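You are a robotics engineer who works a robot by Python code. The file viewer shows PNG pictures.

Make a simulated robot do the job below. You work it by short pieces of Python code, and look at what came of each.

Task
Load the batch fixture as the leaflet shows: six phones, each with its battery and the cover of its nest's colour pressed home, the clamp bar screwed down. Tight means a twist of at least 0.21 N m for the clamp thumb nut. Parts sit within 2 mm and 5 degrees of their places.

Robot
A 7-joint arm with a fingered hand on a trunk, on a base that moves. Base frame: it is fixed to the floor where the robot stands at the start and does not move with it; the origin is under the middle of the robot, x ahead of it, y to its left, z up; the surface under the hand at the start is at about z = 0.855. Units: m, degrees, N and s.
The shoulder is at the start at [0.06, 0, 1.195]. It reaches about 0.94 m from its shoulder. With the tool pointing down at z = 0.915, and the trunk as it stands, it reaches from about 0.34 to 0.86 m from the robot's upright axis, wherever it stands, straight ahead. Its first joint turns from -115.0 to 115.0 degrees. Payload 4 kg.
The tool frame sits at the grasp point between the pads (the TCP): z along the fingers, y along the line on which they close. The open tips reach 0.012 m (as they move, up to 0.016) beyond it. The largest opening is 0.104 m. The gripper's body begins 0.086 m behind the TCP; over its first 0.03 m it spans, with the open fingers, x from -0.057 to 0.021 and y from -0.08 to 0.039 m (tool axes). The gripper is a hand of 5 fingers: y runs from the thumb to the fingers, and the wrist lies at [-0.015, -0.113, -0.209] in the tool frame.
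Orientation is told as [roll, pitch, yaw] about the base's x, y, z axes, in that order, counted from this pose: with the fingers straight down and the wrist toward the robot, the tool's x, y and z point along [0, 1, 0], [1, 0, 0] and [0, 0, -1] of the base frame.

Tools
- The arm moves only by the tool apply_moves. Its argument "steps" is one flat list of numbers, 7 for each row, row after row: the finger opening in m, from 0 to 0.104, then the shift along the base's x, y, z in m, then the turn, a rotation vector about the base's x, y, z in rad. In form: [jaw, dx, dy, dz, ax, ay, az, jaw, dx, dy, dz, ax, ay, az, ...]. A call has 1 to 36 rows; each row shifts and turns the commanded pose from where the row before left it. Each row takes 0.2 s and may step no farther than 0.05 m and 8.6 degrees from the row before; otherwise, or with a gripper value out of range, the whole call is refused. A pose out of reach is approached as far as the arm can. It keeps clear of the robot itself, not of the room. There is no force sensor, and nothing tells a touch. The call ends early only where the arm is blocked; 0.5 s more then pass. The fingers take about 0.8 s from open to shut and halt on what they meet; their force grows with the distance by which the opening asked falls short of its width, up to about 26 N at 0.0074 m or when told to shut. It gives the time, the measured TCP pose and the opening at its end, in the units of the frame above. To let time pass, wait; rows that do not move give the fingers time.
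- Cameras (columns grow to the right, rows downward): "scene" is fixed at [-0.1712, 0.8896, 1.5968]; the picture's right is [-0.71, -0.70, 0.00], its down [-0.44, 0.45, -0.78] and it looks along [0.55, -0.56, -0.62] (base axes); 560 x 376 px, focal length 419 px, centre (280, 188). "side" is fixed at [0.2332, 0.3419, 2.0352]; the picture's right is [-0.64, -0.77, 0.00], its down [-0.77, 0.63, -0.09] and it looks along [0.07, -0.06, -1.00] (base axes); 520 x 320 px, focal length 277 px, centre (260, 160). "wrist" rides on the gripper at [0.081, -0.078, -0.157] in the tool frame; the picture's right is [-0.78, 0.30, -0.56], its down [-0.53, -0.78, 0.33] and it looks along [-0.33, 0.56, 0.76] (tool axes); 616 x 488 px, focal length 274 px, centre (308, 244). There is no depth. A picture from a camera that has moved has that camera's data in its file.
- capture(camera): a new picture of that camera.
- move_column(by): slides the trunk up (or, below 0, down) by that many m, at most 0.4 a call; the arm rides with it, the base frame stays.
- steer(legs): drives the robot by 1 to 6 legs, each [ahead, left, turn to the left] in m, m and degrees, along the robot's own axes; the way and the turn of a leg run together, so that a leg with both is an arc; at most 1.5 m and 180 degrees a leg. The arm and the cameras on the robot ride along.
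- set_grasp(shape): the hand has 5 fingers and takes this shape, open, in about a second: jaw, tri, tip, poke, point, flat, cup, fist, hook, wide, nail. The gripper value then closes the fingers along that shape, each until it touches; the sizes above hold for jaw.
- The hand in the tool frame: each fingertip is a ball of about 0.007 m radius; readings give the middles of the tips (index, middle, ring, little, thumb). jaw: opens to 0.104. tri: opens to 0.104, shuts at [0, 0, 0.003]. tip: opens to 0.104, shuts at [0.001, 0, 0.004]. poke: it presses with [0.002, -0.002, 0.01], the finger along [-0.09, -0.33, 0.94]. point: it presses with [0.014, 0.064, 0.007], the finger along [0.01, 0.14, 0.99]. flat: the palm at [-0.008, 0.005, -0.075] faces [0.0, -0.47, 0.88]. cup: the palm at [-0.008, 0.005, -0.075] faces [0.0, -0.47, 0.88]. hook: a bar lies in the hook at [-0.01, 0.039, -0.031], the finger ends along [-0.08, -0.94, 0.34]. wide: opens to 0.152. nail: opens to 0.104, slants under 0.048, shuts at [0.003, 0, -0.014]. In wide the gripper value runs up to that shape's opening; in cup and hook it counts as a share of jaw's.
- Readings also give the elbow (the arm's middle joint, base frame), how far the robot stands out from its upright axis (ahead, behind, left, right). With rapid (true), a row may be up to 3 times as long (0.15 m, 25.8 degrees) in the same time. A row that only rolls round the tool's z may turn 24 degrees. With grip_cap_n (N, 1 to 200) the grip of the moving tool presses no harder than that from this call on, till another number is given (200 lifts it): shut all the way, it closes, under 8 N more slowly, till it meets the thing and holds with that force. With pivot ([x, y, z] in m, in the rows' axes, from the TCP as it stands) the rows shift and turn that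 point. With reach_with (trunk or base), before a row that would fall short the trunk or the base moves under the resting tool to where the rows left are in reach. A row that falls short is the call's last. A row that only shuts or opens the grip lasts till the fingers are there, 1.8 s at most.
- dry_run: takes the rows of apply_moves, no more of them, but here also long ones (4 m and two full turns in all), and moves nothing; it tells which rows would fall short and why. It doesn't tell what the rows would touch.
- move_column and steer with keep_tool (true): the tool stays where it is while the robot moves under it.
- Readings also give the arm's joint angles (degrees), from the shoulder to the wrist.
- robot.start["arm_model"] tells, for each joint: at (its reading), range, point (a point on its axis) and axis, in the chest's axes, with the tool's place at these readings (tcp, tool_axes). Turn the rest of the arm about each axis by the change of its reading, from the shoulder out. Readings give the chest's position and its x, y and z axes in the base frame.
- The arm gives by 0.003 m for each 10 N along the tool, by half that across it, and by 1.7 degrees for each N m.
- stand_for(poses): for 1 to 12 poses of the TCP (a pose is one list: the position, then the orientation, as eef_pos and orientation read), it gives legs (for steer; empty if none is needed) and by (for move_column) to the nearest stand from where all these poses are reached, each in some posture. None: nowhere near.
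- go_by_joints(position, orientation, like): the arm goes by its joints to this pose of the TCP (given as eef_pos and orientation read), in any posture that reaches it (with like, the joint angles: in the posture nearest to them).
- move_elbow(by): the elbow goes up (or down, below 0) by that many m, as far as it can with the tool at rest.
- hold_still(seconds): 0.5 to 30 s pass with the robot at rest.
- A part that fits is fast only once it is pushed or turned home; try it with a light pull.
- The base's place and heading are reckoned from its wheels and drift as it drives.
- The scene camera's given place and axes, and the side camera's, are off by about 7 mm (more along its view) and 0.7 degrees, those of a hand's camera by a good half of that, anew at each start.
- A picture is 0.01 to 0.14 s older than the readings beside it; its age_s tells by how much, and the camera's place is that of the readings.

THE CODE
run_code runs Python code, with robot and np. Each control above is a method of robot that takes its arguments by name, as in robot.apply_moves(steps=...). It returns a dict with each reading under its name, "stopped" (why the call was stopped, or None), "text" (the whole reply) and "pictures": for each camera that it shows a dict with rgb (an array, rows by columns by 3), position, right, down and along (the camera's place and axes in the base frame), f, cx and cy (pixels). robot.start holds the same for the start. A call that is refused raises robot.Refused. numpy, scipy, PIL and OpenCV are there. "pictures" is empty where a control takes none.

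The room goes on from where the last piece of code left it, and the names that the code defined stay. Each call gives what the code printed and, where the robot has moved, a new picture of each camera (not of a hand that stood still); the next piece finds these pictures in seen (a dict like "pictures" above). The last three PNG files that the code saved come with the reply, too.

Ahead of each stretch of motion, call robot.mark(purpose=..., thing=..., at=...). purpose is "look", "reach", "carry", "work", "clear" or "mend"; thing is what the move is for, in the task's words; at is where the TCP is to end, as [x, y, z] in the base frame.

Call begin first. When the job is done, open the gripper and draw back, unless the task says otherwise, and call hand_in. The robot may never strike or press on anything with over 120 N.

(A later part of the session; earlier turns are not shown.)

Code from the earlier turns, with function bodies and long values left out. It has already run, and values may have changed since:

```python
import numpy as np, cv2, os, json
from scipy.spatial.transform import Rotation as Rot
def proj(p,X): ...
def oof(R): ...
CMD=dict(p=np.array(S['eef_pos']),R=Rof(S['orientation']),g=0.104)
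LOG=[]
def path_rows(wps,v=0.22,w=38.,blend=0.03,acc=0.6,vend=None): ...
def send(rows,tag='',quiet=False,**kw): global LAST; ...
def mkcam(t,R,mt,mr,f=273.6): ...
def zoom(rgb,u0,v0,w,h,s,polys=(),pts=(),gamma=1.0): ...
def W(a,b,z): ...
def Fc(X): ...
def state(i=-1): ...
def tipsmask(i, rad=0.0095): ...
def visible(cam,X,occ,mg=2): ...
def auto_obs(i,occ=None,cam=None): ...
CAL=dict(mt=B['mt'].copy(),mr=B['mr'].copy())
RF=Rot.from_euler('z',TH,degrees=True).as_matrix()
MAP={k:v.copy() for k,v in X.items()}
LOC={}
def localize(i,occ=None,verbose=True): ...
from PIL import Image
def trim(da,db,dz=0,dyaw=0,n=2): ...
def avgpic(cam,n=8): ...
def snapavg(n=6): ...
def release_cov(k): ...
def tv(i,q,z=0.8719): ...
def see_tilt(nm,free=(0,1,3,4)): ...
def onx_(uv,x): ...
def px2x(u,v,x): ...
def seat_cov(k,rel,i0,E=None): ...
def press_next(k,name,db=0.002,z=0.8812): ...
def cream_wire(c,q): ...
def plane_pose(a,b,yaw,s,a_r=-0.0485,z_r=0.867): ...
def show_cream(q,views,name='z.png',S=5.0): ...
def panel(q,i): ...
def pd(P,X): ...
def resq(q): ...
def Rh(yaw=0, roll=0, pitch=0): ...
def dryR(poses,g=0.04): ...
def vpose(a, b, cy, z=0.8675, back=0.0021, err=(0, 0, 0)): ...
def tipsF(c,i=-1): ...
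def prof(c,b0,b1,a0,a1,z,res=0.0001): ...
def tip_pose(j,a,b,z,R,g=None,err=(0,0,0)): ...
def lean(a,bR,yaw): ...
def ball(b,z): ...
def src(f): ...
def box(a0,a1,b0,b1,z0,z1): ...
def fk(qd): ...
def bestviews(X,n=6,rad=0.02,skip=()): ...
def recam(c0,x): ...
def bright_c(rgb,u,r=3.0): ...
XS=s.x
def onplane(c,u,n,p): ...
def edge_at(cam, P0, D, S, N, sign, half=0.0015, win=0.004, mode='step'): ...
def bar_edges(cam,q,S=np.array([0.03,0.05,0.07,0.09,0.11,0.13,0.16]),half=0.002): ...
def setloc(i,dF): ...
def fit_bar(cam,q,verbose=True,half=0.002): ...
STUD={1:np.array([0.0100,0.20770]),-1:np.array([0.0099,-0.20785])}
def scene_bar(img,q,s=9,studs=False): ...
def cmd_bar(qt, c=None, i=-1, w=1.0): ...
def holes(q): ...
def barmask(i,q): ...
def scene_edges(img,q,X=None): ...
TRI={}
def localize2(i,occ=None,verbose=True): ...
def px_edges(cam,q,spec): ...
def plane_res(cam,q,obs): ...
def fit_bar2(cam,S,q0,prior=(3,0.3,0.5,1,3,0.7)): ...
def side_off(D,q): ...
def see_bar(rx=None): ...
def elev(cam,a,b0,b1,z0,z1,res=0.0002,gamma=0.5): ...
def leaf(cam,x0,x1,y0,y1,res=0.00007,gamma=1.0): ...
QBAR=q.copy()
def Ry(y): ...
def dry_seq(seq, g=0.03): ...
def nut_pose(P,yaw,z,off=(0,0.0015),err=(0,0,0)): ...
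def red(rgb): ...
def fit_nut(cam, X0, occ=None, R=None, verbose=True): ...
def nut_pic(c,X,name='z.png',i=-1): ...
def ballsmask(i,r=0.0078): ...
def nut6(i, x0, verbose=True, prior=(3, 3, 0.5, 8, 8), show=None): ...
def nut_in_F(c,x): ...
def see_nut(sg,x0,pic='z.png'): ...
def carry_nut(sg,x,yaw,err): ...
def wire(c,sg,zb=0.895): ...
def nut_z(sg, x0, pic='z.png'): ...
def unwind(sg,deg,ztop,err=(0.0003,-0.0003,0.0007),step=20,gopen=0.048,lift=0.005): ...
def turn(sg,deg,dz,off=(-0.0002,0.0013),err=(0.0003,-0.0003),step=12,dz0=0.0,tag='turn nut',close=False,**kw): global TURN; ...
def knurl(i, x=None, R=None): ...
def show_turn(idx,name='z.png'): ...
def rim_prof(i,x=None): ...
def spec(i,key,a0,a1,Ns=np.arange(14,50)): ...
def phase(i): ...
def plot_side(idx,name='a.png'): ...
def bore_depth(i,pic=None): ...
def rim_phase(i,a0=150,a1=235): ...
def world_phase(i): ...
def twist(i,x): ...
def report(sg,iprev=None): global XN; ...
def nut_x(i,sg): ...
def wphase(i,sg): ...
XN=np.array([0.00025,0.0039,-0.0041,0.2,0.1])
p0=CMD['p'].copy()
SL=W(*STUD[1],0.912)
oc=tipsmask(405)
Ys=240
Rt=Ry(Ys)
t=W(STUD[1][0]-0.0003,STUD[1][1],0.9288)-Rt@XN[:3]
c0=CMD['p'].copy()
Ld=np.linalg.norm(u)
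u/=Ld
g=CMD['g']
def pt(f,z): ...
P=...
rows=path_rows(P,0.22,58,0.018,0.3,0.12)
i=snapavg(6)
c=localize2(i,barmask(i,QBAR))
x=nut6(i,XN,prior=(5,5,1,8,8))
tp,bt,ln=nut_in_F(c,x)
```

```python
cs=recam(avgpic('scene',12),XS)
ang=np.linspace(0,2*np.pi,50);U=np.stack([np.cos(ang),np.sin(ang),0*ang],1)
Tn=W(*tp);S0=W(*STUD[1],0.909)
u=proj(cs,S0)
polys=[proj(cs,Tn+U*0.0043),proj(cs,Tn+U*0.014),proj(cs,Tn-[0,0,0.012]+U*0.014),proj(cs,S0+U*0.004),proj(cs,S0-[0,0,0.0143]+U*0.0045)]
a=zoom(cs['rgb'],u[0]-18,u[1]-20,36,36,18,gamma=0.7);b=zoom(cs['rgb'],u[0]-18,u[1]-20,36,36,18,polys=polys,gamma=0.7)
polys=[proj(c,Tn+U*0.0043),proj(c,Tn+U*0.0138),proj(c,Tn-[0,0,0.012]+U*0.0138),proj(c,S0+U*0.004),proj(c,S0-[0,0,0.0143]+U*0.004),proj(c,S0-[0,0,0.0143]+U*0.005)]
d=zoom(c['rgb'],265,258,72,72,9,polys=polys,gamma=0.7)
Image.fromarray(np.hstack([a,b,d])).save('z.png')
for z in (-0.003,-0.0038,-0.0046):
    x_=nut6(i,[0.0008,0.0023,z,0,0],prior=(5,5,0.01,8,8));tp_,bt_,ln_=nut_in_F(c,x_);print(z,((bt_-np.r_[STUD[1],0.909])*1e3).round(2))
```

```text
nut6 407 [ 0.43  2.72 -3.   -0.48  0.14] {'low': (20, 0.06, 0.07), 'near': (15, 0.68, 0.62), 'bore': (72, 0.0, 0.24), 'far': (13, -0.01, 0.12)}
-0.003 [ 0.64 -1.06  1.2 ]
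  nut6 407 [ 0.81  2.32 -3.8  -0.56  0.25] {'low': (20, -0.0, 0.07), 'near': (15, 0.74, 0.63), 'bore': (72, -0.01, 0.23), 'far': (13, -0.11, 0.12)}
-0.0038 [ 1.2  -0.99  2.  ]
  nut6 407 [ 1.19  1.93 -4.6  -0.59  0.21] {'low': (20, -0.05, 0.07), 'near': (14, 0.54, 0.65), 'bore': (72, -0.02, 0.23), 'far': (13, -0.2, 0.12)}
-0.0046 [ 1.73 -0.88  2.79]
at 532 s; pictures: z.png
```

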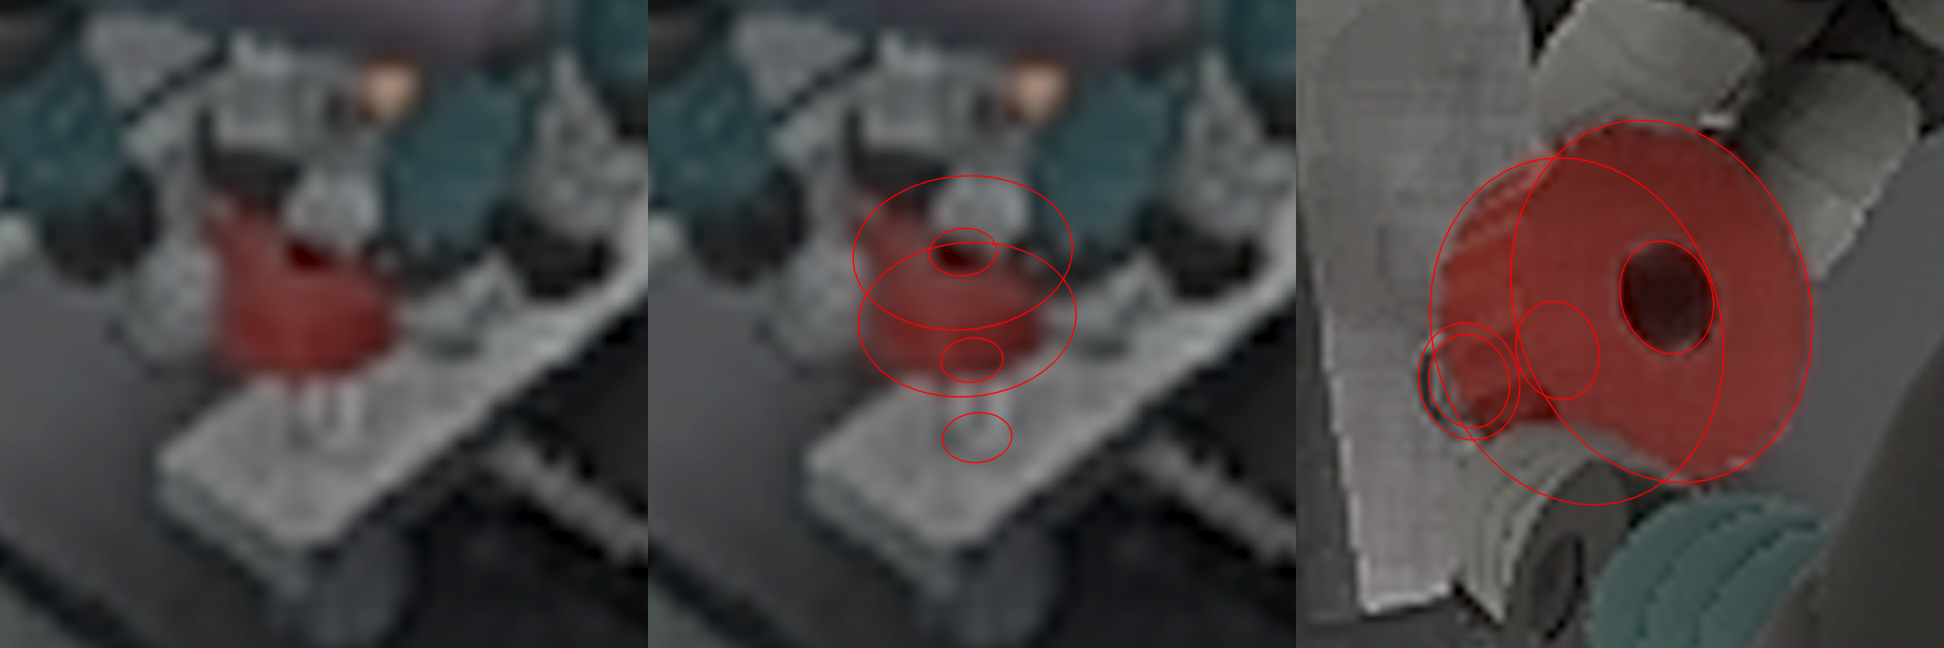

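```python
trim(-1.1,1.1,-0.8)
XN=np.array([0.0007,0.0024,-0.0036,-0.5,0.2])
c,x,bt=see_nut(1,XN)
```

```text
# 408 trim t 532.9 pos [0.3781, 0.4573, 0.9228] ori [-0.2, 0.0, -120.1] w 0.0213 stopped None | cmd [0.3759 0.4598 0.9239] [   0.    0. -120.] q [-23.6, 72.3, 52.1, 74.1, -44.8, 95.7, -159.5]
  tcp(F) mm [ 11.45 210.26 922.94] ori [  -0.3    -0.04 -214.15] meas-cmd(F) [ 0.87 -1.91 -0.96] w 0.0213 tips [[7.8, 18.0, 3.8], [-7.7, 18.6, 3.3], [0.2, -15.9, 2.0]]
  nut6 409 [ 0.87  2.42 -3.6   0.12  0.14] {'low': (21, -0.03, 0.11), 'near': (15, 0.73, 0.68), 'bore': (72, -0.01, 0.26), 'far': (13, -0.03, 0.05)}
  top z 926.33 top off [0.22 0.05] bottom off [0.19 0.1  1.33] lean [ 0.1 -0.2] true-cmd [ 0.26 -1.91 -1.16]
at 533 s; pictures: scene, wrist, side, z.png
```

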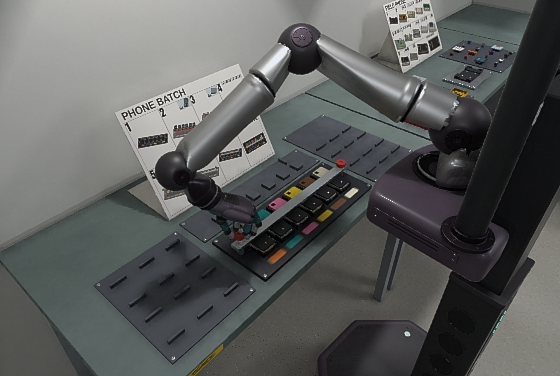

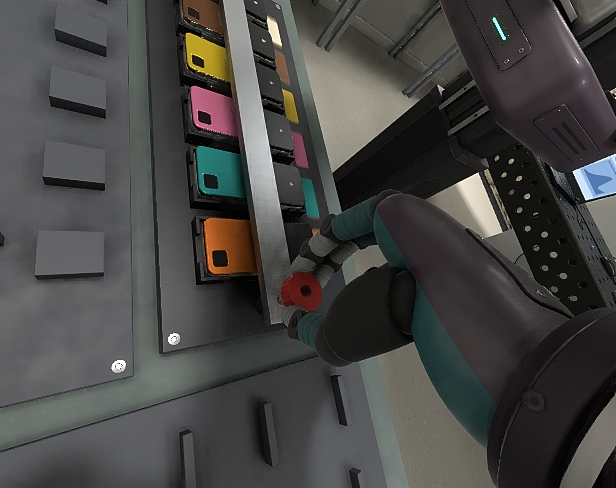

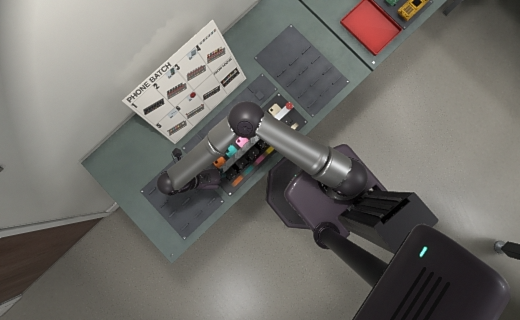

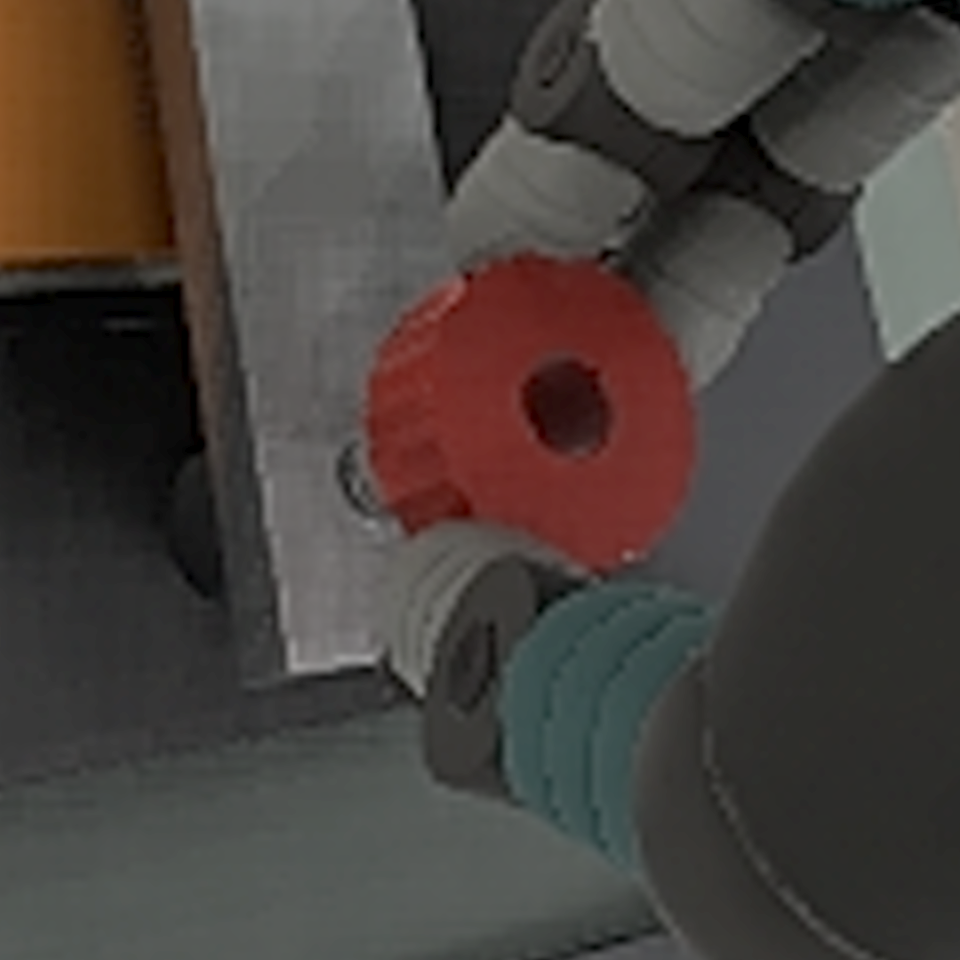

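```python
g=CMD['g']
send([[g,0,0,dz*1e-3,0,0,0] for dz in (-1.2,-1.8,-2.5,-3,-2.7,-1.8)],'nut down');state()
c,x,bt=see_nut(1,XN)
c,x,z_=nut_z(1,XN)
for j in (345,347,349): 
    c_=LOC[j];x_=nut6(j,[0,0.001,-0.003,0,0],prior=(3,3,0.01,8,8),verbose=False);print(j,(nut_in_F(c_,x_)[0]*1e3).round(2),(((c_['t']-LOG[j]['cmd_p'])@RF)*1e3).round(2))
```

```text
# 410 nut down t 534.3 pos [0.3774, 0.4573, 0.9115] ori [-0.2, -0.1, -120.1] w 0.0213 stopped None | cmd [0.3759 0.4598 0.9109] [   0.    0. -120.] q [-24.0, 73.4, 51.4, 73.6, -45.3, 94.9, -159.6]
  tcp(F) mm [ 11.97 210.38 911.4 ] ori [  -0.27   -0.12 -214.19] meas-cmd(F) [ 1.39 -1.79  0.5 ] w 0.0213 tips [[7.8, 18.0, 3.8], [-7.7, 18.6, 3.3], [0.2, -15.9, 2.0]]
  nut6 411 [ 0.62  2.57 -3.6  -1.21  1.78] {'low': (23, 0.04, 0.11), 'near': (15, -0.05, 0.65), 'bore': (72, 0.0, 0.2), 'far': (13, 0.03, 0.04)}
  top z 915.00 top off [-0.43  0.06] bottom off [-0.29 -0.47 -9.99] lean [-0.5  1.9] true-cmd [-0.09 -1.94  0.5 ]
  turned 1649 nut top z 915.55 miss [-0.02  0.13] in tool [ 0.91  2.29 -4.15] true-cmd [-0.09 -1.94  0.5 ] yaw lag -0.01 marks 6
345 [   9.22 -207.96  926.12] [ 0.61 -0.88  0.71]
347 [   9.31 -207.3   919.17] [ 0.42 -0.55  0.76]
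349 [  10.64 -207.25  914.74] [ 0.29 -0.5   4.53]
at 534 s; pictures: scene, wrist, side, z.png
```

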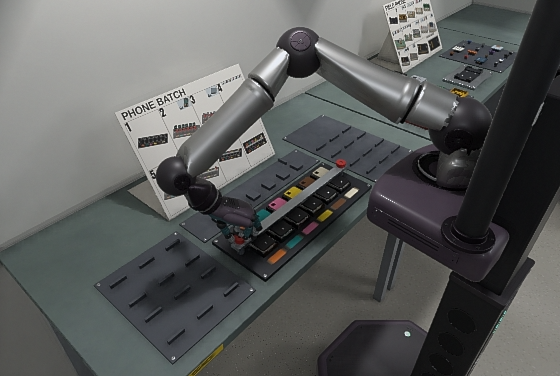

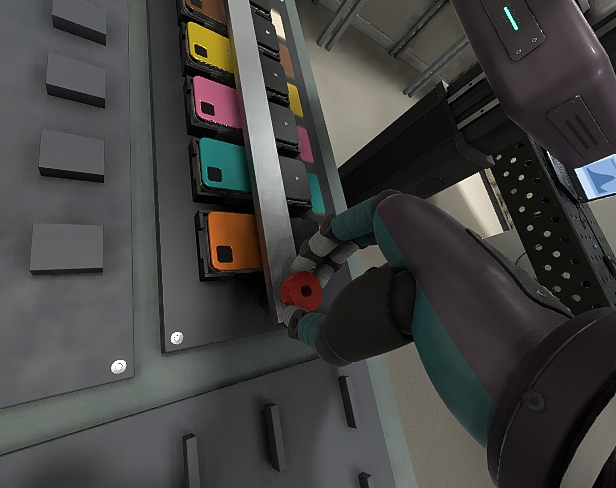

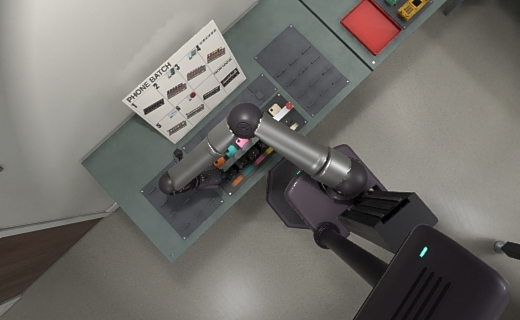

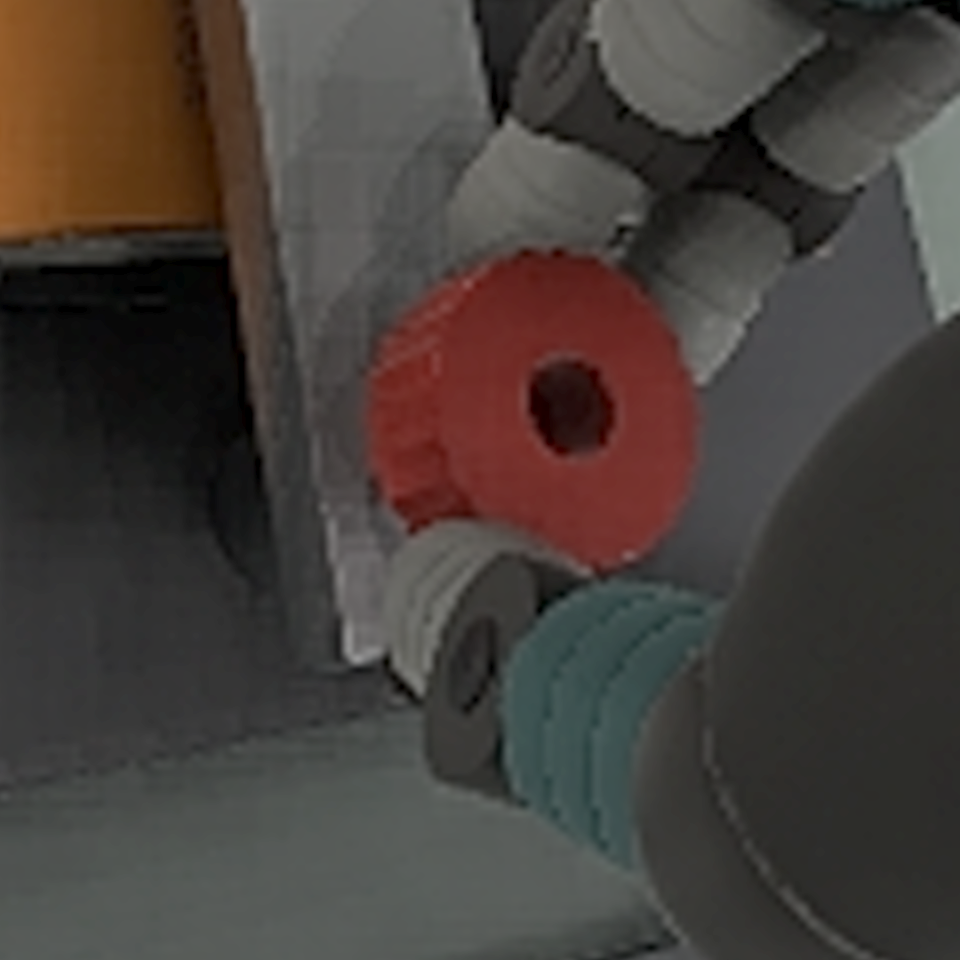

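```python
TURN=0
robot.mark(purpose='work',thing='second thumb nut',at=list(W(*STUD[1],0.908)))
r=turn(1,530,-0.00184,off=(0.0007,0.0022),err=(0.0002,-0.0007),step=16.5,dz0=-0.0012,grip_cap_n=20)
if r is not None:
    c,x,z_=nut_z(1,XN);print(bore_depth(len(LOG)-1))
    Image.fromarray(zoom(c['rgb'],235,240,120,120,8,gamma=0.7)).save('z.png')
```

```text
# 413 turn nut t 541.9 pos [0.3758, 0.4529, 0.9079] ori [-0.1, -0.3, 70.1] w 0.0214 stopped None | cmd [0.3753 0.4537 0.9079] [ 0.  0. 70.] q [-16.1, 46.8, 25.7, 119.2, 159.4, 13.6, 160.5]
  tcp(F) mm [ 10.54 205.86 907.56] ori [ -0.2   -0.33 -23.93] meas-cmd(F) [ 1.   -0.24 -0.3 ] w 0.0214 tips [[8.8, 17.6, 4.7], [-9.5, 17.9, 3.0], [1.0, -16.6, 2.4]]
  turned 530 nut top z 913.80 miss [-0.05  0.13] in tool [ 1.78  2.32 -6.22] true-cmd [ 1.13 -1.1  -0.28] yaw lag 0.15 marks 4
(np.float64(-0.001155549641525801), np.float64(1.4113248271627687))
at 542 s; pictures: scene, wrist, side, z.png
```

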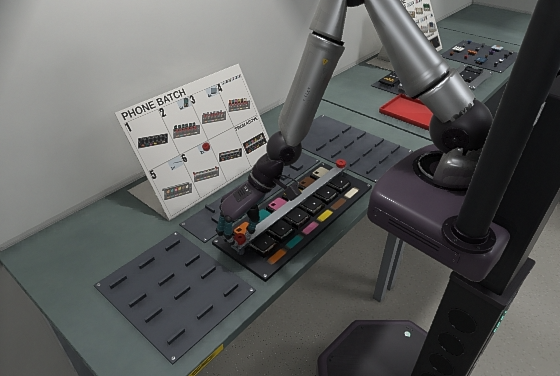

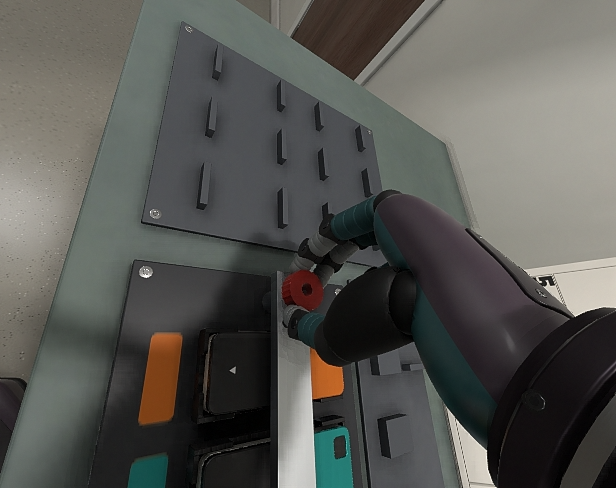

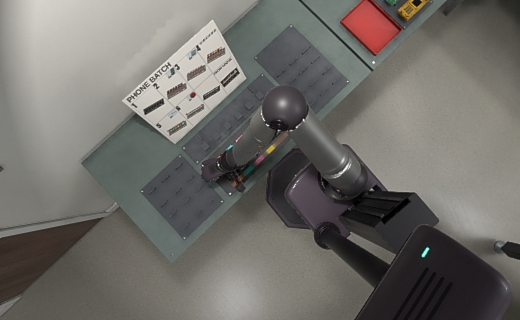

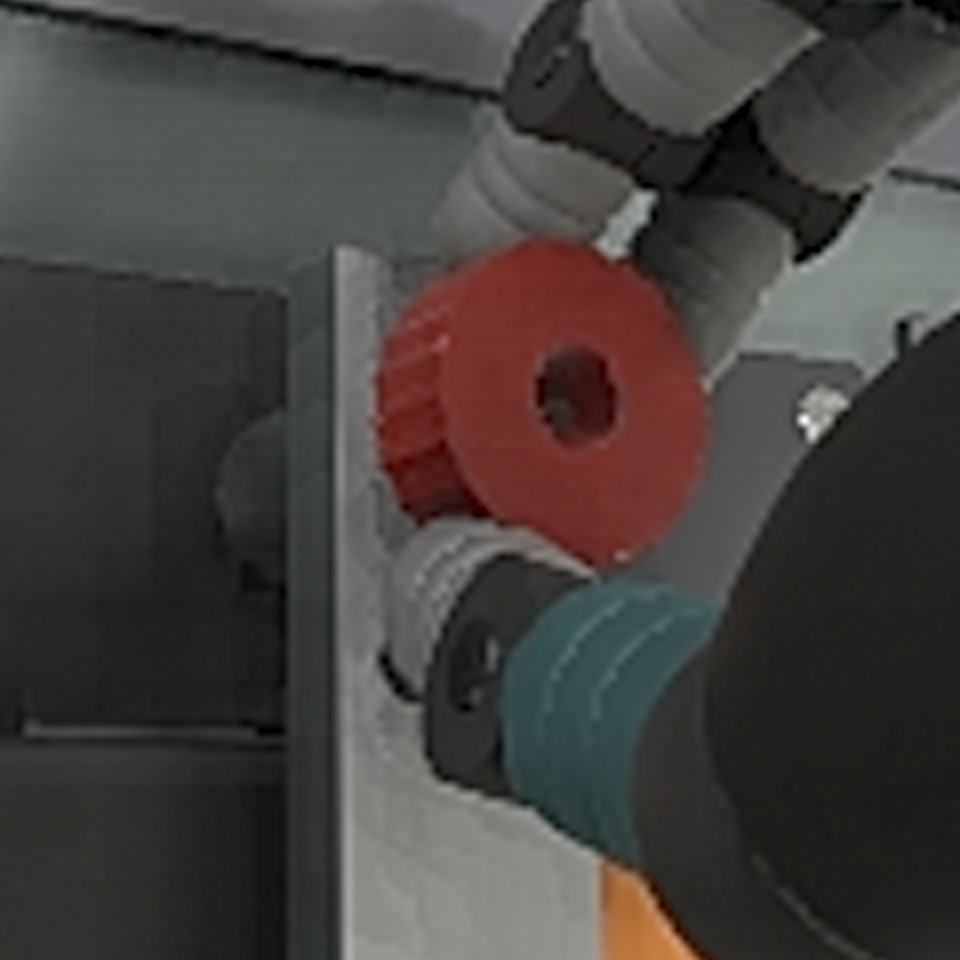

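```python
r=unwind(1,540,0.9142,err=(0.0002,-0.0014,-0.0008))
c,x,z_=nut_z(1,[0,0.001,-0.003,0,0])
Image.fromarray(zoom(c['rgb'],235,240,120,120,8,gamma=0.7)).save('z.png')
```

```text
# 415 swing back t 549.4 pos [0.3776, 0.4562, 0.9094] ori [-0.2, -0.3, -109.9] w 0.0406 stopped None | cmd [0.3758 0.4579 0.9123] [   0.    0. -110.] q [-32.2, 66.7, 37.0, 75.6, -38.5, 89.0, -172.5]
  tcp(F) mm [ 12.15 207.94 909.22] ori [  -0.21   -0.31 -204.  ] meas-cmd(F) [ 1.82 -2.35 -3.08] w 0.0406 tips [[8.5, 27.2, 3.7], [-8.6, 26.9, 3.5], [0.2, -28.3, 2.8]]
  turned 530 nut top z 913.77 miss [-0.03  0.08] in tool [-0.94  0.32 -4.52] true-cmd [ 0.6  -2.61 -3.06] yaw lag 0.12 marks 6
at 549 s; pictures: scene, wrist, side, z.png
```

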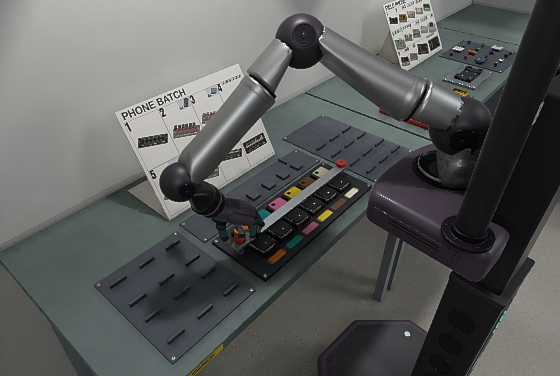

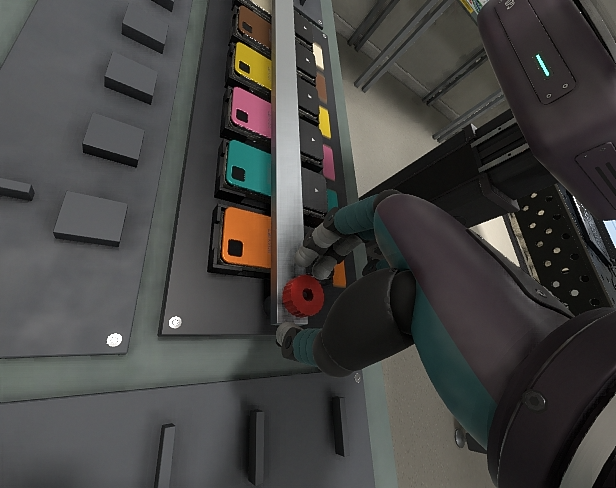

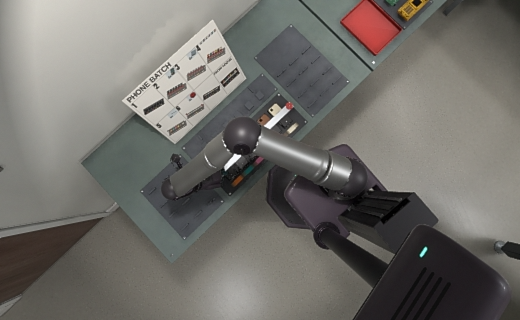

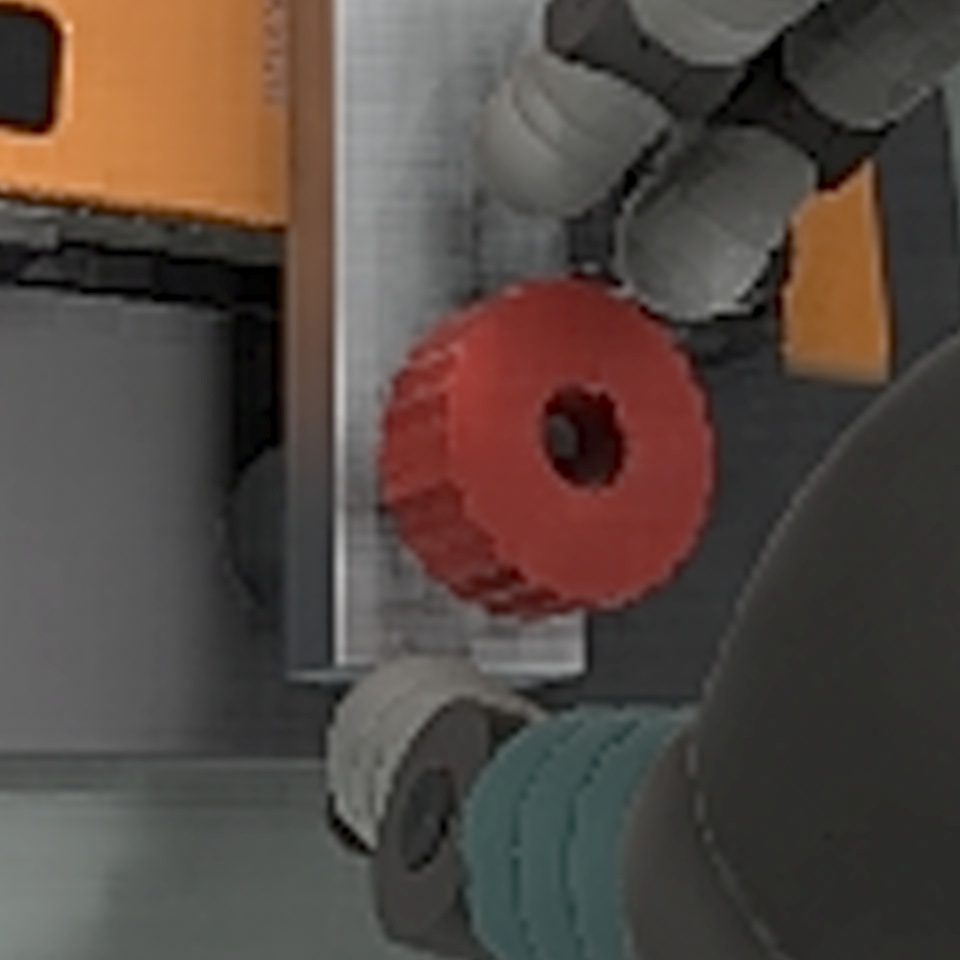

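```python
robot.mark(purpose='work',thing='second thumb nut',at=list(W(*STUD[1],0.909)))
r=turn(1,540,-0.00188,off=(0.0,0.0015),err=(0.0005,-0.001),step=16.5,dz0=-0.0014,close=True,grip_cap_n=20)
if r is not None:
    c,x,z_=nut_z(1,[0,0.001,-0.004,0,0]);print(bore_depth(len(LOG)-1))
    Image.fromarray(zoom(c['rgb'],235,240,120,120,8,gamma=0.7)).save('z.png')
```

```text
# 417 turn nut t 557.9 pos [0.3757, 0.455, 0.9067] ori [0.4, -0.3, 69.8] w 0.0181 stopped None | cmd [0.3745 0.4549 0.909 ] [ 0.  0. 70.] q [-15.6, 47.3, 26.5, 118.9, 160.3, 13.3, 159.8]
  tcp(F) mm [  9.69 207.13 906.33] ori [  0.37  -0.3  -24.2 ] meas-cmd(F) [ 0.8  -0.2  -2.69] w 0.0181 tips [[7.9, 15.7, 3.6], [-9.8, 16.3, 4.6], [-1.4, -16.4, 3.2]]
  turned 1070 nut top z 911.97 miss [-0.12  0.31] in tool [ 0.26  0.51 -5.5 ] true-cmd [ 1.01  0.15 -2.55] yaw lag -0.04 marks 4
(np.float64(3.001565280432261), np.float64(0.2976758224903098))
at 558 s; pictures: scene, wrist, side, z.png
```

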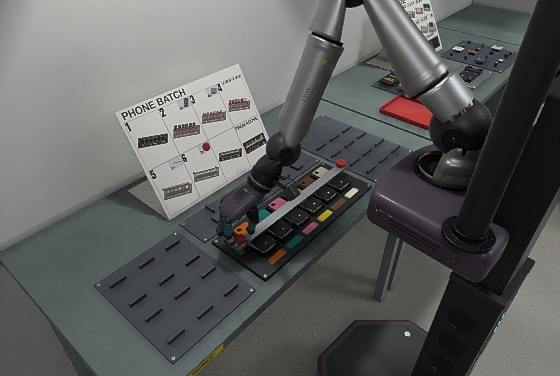

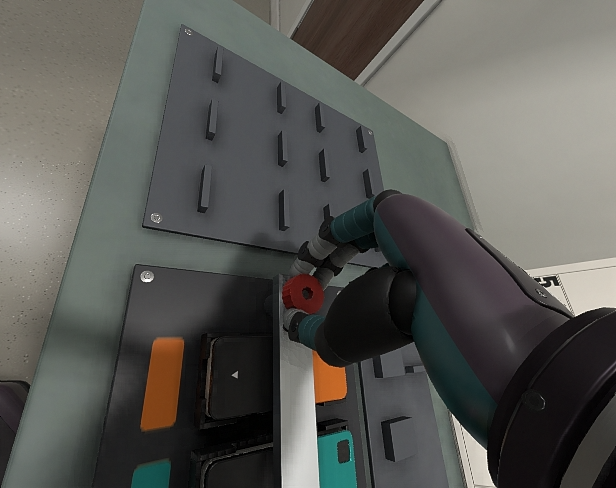

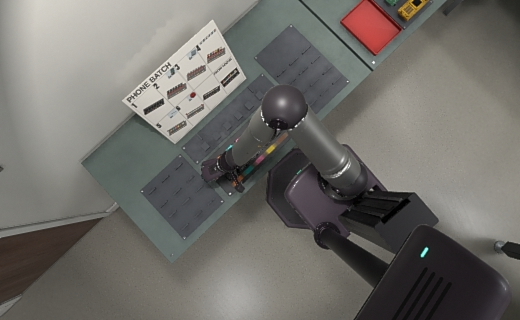

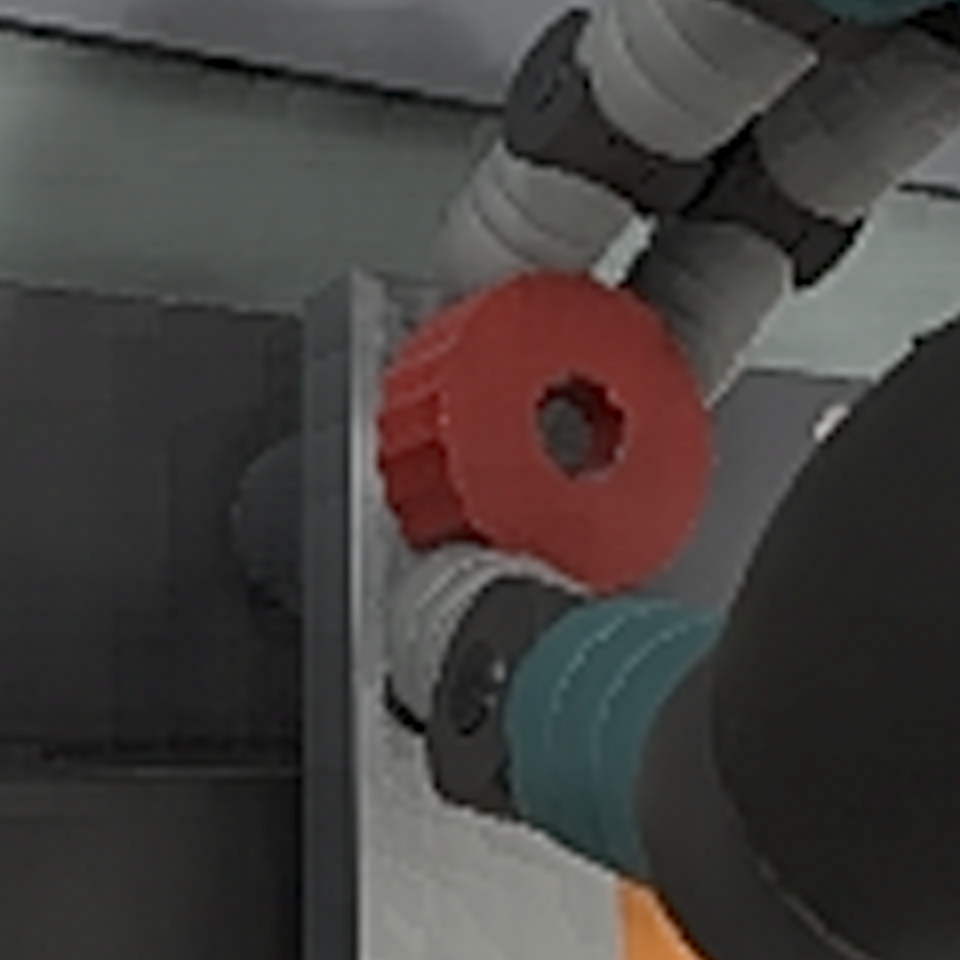

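```python
r=unwind(1,528,0.9125,err=(0.0003,-0.0018,-0.0014))
c,x,z_=nut_z(1,[0,0.001,-0.003,0,0]);print(bore_depth(len(LOG)-1))
Image.fromarray(zoom(c['rgb'],235,240,120,120,8,gamma=0.7)).save('z.png')
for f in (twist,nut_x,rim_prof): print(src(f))
```

```text
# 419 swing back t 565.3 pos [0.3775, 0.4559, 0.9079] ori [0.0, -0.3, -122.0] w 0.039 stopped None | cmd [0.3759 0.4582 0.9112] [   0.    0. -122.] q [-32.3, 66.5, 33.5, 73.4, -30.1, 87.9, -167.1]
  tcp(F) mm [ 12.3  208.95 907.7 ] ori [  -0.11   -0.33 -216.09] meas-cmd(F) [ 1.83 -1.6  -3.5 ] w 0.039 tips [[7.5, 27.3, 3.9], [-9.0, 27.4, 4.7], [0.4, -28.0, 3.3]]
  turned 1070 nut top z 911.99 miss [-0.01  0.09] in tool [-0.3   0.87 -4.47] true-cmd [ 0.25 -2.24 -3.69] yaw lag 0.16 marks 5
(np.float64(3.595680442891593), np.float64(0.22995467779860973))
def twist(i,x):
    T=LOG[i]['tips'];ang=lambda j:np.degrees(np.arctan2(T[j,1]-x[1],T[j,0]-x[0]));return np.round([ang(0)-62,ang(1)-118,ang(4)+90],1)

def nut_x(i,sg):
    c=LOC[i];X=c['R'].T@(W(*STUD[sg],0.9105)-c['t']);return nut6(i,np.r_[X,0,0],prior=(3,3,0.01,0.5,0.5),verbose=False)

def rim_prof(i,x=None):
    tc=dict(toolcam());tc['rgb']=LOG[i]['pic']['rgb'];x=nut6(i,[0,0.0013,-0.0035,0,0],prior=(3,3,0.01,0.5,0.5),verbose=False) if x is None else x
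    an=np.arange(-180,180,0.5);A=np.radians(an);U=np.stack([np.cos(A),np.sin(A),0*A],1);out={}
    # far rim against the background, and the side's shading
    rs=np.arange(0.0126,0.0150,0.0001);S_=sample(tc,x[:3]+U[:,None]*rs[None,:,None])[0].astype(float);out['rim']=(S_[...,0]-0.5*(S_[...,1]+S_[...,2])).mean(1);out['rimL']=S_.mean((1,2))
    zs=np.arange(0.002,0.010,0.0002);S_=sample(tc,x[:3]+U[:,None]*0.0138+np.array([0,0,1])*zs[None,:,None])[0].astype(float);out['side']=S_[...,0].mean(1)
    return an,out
at 565 s; pictures: scene, wrist, side, z.png
```

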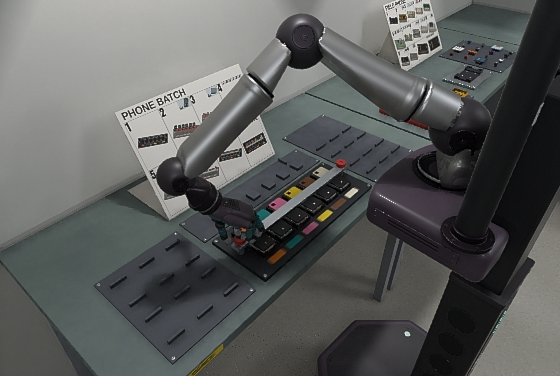

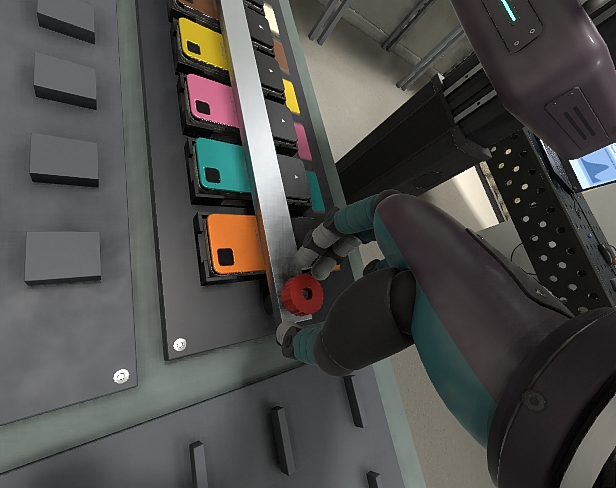

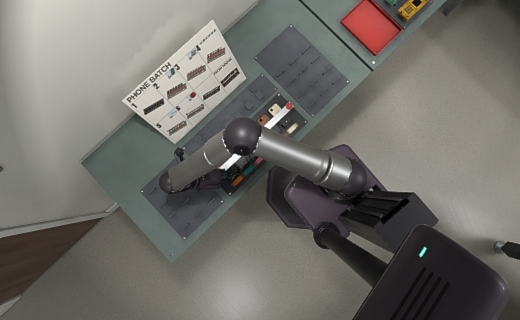

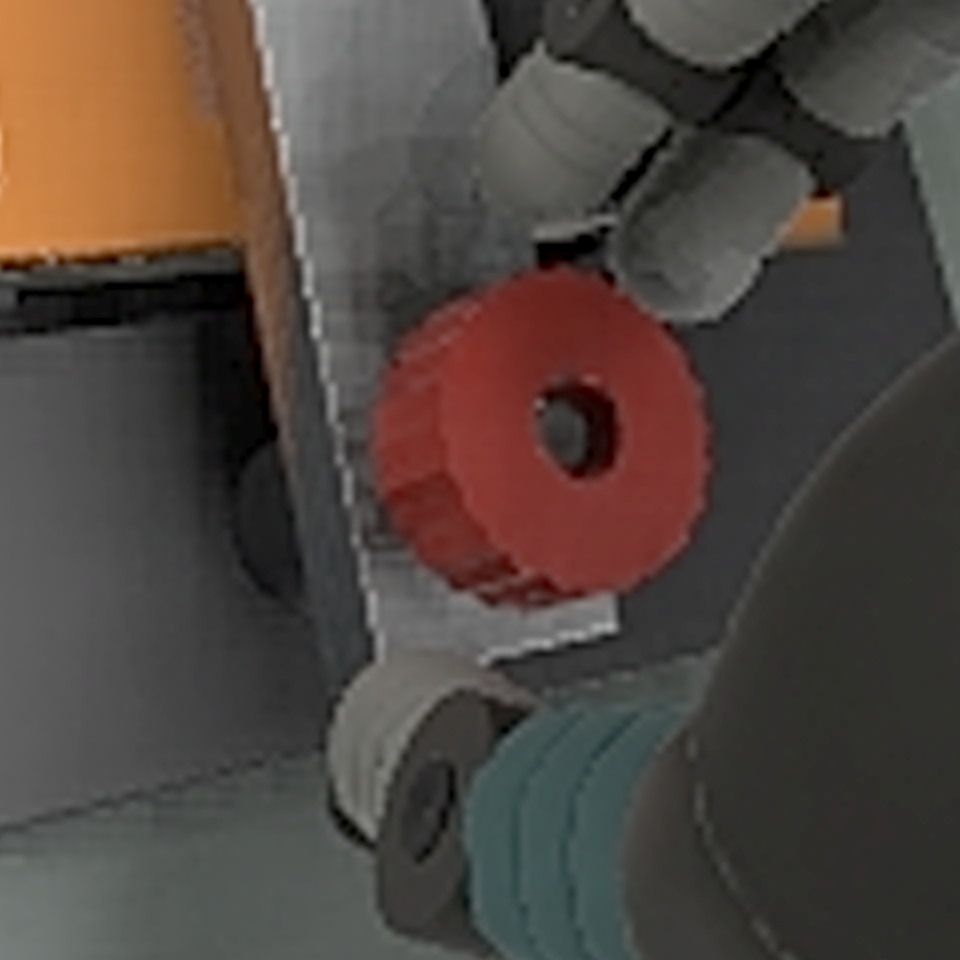

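```python
robot.mark(purpose='work',thing='second thumb nut',at=list(W(*STUD[1],0.9075)))
send([[0.036,0,0,0.002,0,0,0],[0.008,0,0,0,0,0,0]],'grip nut',grip_cap_n=20);state()
r=turn(1,420,-0.00146,off=(0.0,0.0013),err=(0.0005,-0.0007),step=16,dz0=-0.003)
if r is not None:
    c,x,z_=nut_z(1,[0,0.001,-0.004,0,0]);i=len(LOG)-1;print(bore_depth(i));print(wphase(i,1))
    Image.fromarray(zoom(c['rgb'],235,240,120,120,8,gamma=0.7)).save('z.png')
```

```text
# 421 grip nut t 566.8 pos [0.3787, 0.4567, 0.9089] ori [0.0, -0.3, -122.1] w 0.0221 stopped None | cmd [0.3759 0.4582 0.9132] [   0.    0. -122.] q [-32.3, 66.3, 33.6, 73.4, -30.0, 88.0, -167.1]
  tcp(F) mm [ 12.46 209.46 908.4 ] ori [  -0.09   -0.35 -216.11] meas-cmd(F) [ 1.99 -1.1  -4.8 ] w 0.0221 tips [[9.5, 17.6, 4.2], [-9.2, 18.8, 4.0], [0.4, -17.0, 2.8]]
# 422 turn nut t 573.1 pos [0.3774, 0.4522, 0.9069] ori [0.2, -0.6, 178.5] w 0.0193 stopped None | cmd [0.3764 0.4559 0.9087] [  0.   0. 178.] q [-4.6, 79.7, 63.5, 79.1, 144.0, -77.7, 67.5]
  tcp(F) mm [ 11.64 205.22 906.47] ori [ 0.09 -0.49 84.41] meas-cmd(F) [ 0.85 -3.04 -2.27] w 0.0193 tips [[8.9, 14.2, 2.8], [-8.7, 16.8, 4.0], [-3.8, -17.3, 1.6]]
  turned 1490 nut top z 910.54 miss [-0.08 -0.06] in tool [-1.62  0.71 -4.42] true-cmd [-0.36 -2.31 -2.63] yaw lag 0.48 marks 5
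(np.float64(1.7763390150013818), np.float64(0.11965474752521853))
([6.4, 3.8, 4.2, 0.4], array([-10.1,  -4.3,  -6.8]), array([-1.65,  0.75, -4.38]))
at 573 s; pictures: scene, wrist, side, z.png
```

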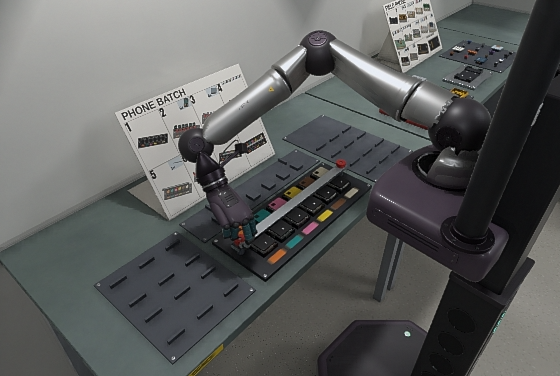

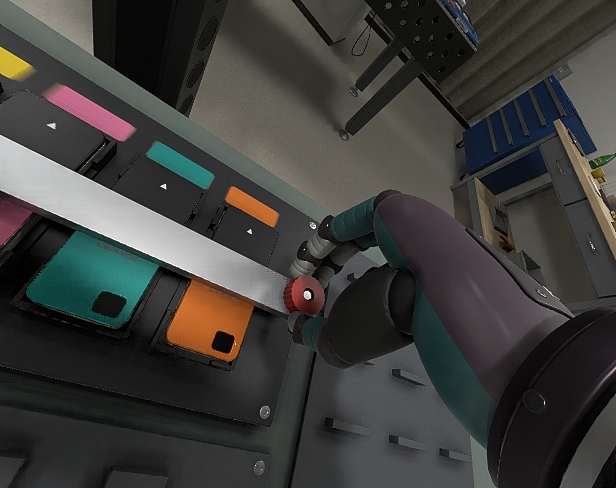

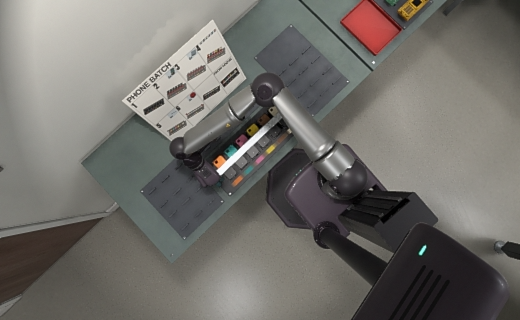

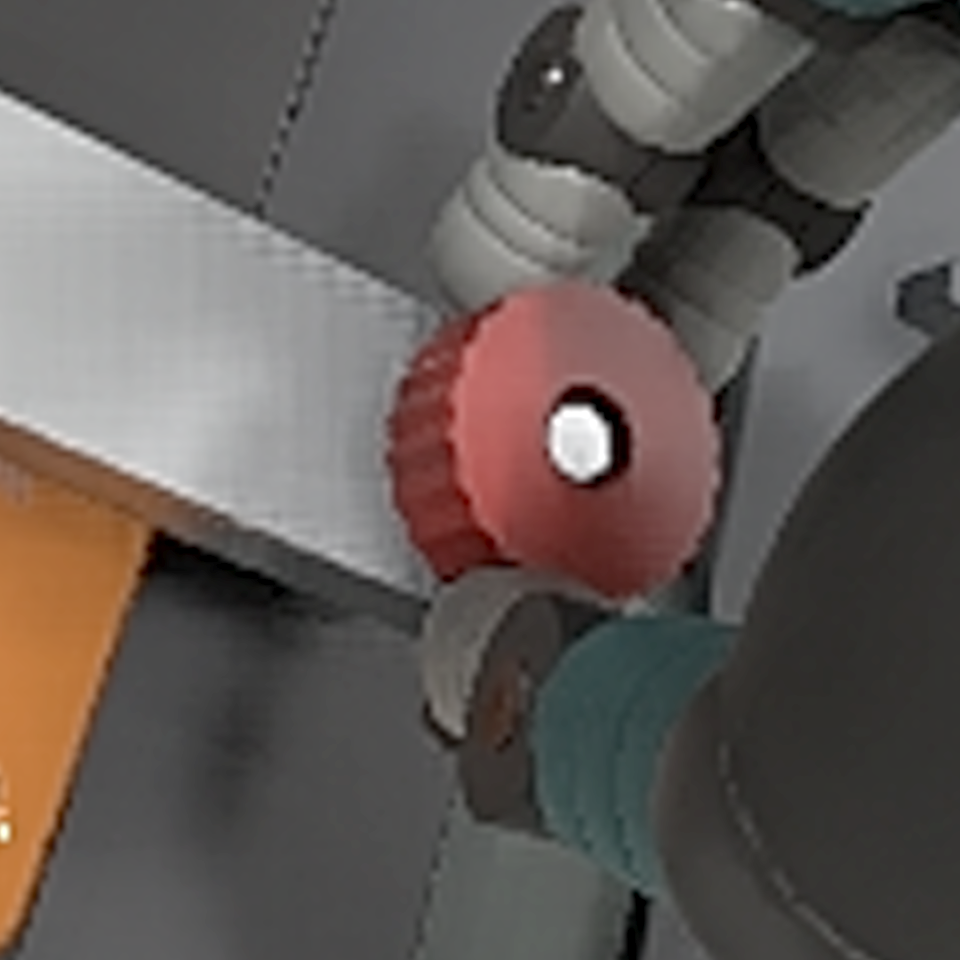

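```python
for j in (366,368,370,372,374,376,378,380,384,386,388,390,396,398,400):
    if j not in LOC: localize2(j,barmask(j,QBAR),verbose=False)
    try:
        w_=wphase(j,-1);print(j,'yaw %.1f'%oof(LOG[j]['cmd_R'])[2],'w',LOG[j]['w'],w_,'depth %.2f'%bore_depth(j)[0],'true-cmd',(((LOC[j]['t']-LOG[j]['cmd_p'])@RF)*1e3).round(1),'lag %.2f'%np.degrees(Rot.from_matrix(LOC[j]['R']@LOG[j]['cmd_R'].T).as_rotvec()[2]))
    except Exception as e: print(j,e)
for j in (414,418,423):
    print(j,wphase(j,1))
```

```text
366 yaw 4.1 w 0.0217 ([5.9, 2.4, 2.1, 0.6], array([-1.8,  8.2, -1.9]), array([ 0.95,  1.76, -3.39])) depth 2.68 true-cmd [ 0.4 -1.6 -2. ] lag -0.20
368 yaw -85.9 w 0.02 ([1.3, 1.8, 13.3, 0.8], array([-2.4,  4.7, -2.7]), array([ 1.01,  0.51, -3.82])) depth 2.49 true-cmd [-0.3 -1.4 -1. ] lag -0.06
370 yaw -107.9 w 0.0198 ([8.1, 1.7, 4.4, 0.8], array([-2.6,  4.2, -2.4]), array([ 0.88,  0.39, -3.64])) depth 2.42 true-cmd [-0.7 -1.  -0.8] lag 0.24
372 yaw -174.9 w 0.0196 ([11.5, 5.5, 9.1, 0.6], array([-2.3,  3.8, -4. ]), array([ 0.51,  0.38, -3.82])) depth 2.11 true-cmd [-0.8  0.  -0.7] lag 0.28
374 yaw 178.1 w 0.0207 ([5.8, 5.7, 3.9, 0.5], array([ 0. ,  5.4, -0.1]), array([ 0.93,  0.67, -4.03])) depth 2.24 true-cmd [-0.5  0.6 -0.9] lag 0.43
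376 yaw 81.1 w 0.021 ([12.2, 0.6, 7.2, 0.7], array([-3. ,  6.2, -6.7]), array([ 0.71,  1.62, -4.27])) depth 1.61 true-cmd [ 0.6 -0.7 -0.3] lag 0.24
378 yaw 14.1 w 0.0212 ([5.7, 2.0, 2.4, 0.9], array([-3.2, -0.1, -9.3]), array([ 0.05,  1.26, -4.62])) depth 1.46 true-cmd [ 0.3  0.3 -0.4] lag 0.57
380 yaw 7.1 w 0.0201 ([12.5, 2.4, 9.5, 1.0], array([ 0.4, 11.3, -8.6]), array([ 0.81,  1.75, -4.62])) depth 1.68 true-cmd [-0.  -0.8 -0.4] lag 1.01
384 yaw -137.9 w 0.0182 ([12.5, 0.7, 9.1, 0.8], array([ 0.2,  0.8, -3.7]), array([ 0.3 ,  0.61, -4.45])) depth 1.62 true-cmd [-1.1 -1.2 -1.9] lag 0.26
386 yaw 177.1 w 0.0162 ([5.3, 5.5, 1.4, 0.4], array([-13.5,  -0.6, -15.4]), array([-1.59,  1.11, -4.37])) depth 1.72 true-cmd [-0.6 -2.3 -1.4] lag 0.68
388 yaw 169.1 w 0.0168 ([13.8, 6.3, 11.3, 0.6], array([-8.8,  0.8, -8.4]), array([-1.21,  1.34, -4.64])) depth 1.76 true-cmd [-0.5 -2.1 -1.7] lag 0.95
390 yaw 132.1 w 0.0115 ([11.3, 0.7, 3.6, 0.1], array([ -6.7, -13.3, 127.4]), array([-3.04, -6.04, -4.92])) depth 3.77 true-cmd [-6.9  0.5 -1.4] lag 0.19
396 yaw -160.0 w 0.0213 ([9.7, 3.1, 5.3, 0.5], array([-2.9, -0.8,  5.8]), array([-1.25,  1.19, -4.72])) depth 1.83 true-cmd [-0.1 -2.1 -1.8] lag 0.34
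398 yaw -172.0 w 0.0198 ([8.5, 4.6, 6.6, 0.7], array([-8.9, -6.6, -4.1]), array([-2.24,  1.1 , -4.99])) depth 1.70 true-cmd [-0.2 -3.  -1.6] lag 0.58
400 yaw 178.0 w 0.0191 ([9.4, 5.6, 6.4, 0.4], array([-15.1, -14.1,  -0.3]), array([-3.42,  1.  , -5.15])) depth 0.32 true-cmd [-0.8 -5.6 -1.7] lag 0.65
414 ([10.0, 2.0, 6.2, 0.8], array([ 0.6,  7.5, -0.6]), array([ 1.19,  2.93, -5.18]))
418 ([7.0, 2.4, 3.8, 0.8], array([-2.3,  3.7, -2.9]), array([-0.52,  1.26, -4.03]))
423 ([6.4, 3.8, 4.2, 0.4], array([-10.1,  -4.3,  -6.8]), array([-1.65,  0.75, -4.38]))
at 573 s; pictures: none, as the robot has not moved
```

```python
r=turn(1,11,0,off=(0.0,0.0013),err=(0.0005,-0.0007),step=4,grip_cap_n=26)
c,x,z_=nut_z(1,[0,0.001,-0.004,0,0]);i=len(LOG)-1;print(bore_depth(i));print(wphase(i,1))
Image.fromarray(np.hstack([zoom(LOG[j]['pic']['rgb'],250,240,100,110,8,gamma=0.7) for j in (423,i)])).save('z.png')
```

```text
# 424 turn nut t 574.5 pos [0.3778, 0.4526, 0.9067] ori [0.0, -0.6, 167.7] w 0.0193 stopped None | cmd [0.3763 0.4557 0.9087] [  0.   0. 167.] q [-1.4, 79.0, 63.3, 82.4, 145.8, -70.8, 74.6]
  tcp(F) mm [ 11.61 205.89 905.83] ori [-0.01 -0.56 73.56] meas-cmd(F) [ 0.87 -2.12 -2.91] w 0.0193 tips [[9.3, 16.2, 3.1], [-9.4, 18.0, 4.9], [-1.6, -15.9, 1.6]]
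  turned 1501 nut top z 910.72 miss [-0.29 -0.16] in tool [-0.76  1.37 -4.73] true-cmd [ 0.02 -1.57 -2.76] yaw lag 0.65 marks 1
(np.float64(1.8493683149653362), np.float64(0.2384114454792464))
([3.5, 3.5, 0.3, 0.7], array([-6.7, -0.7, -2.4]), array([-0.88,  1.51, -4.51]))
at 574 s; pictures: scene, wrist, side, z.png
```

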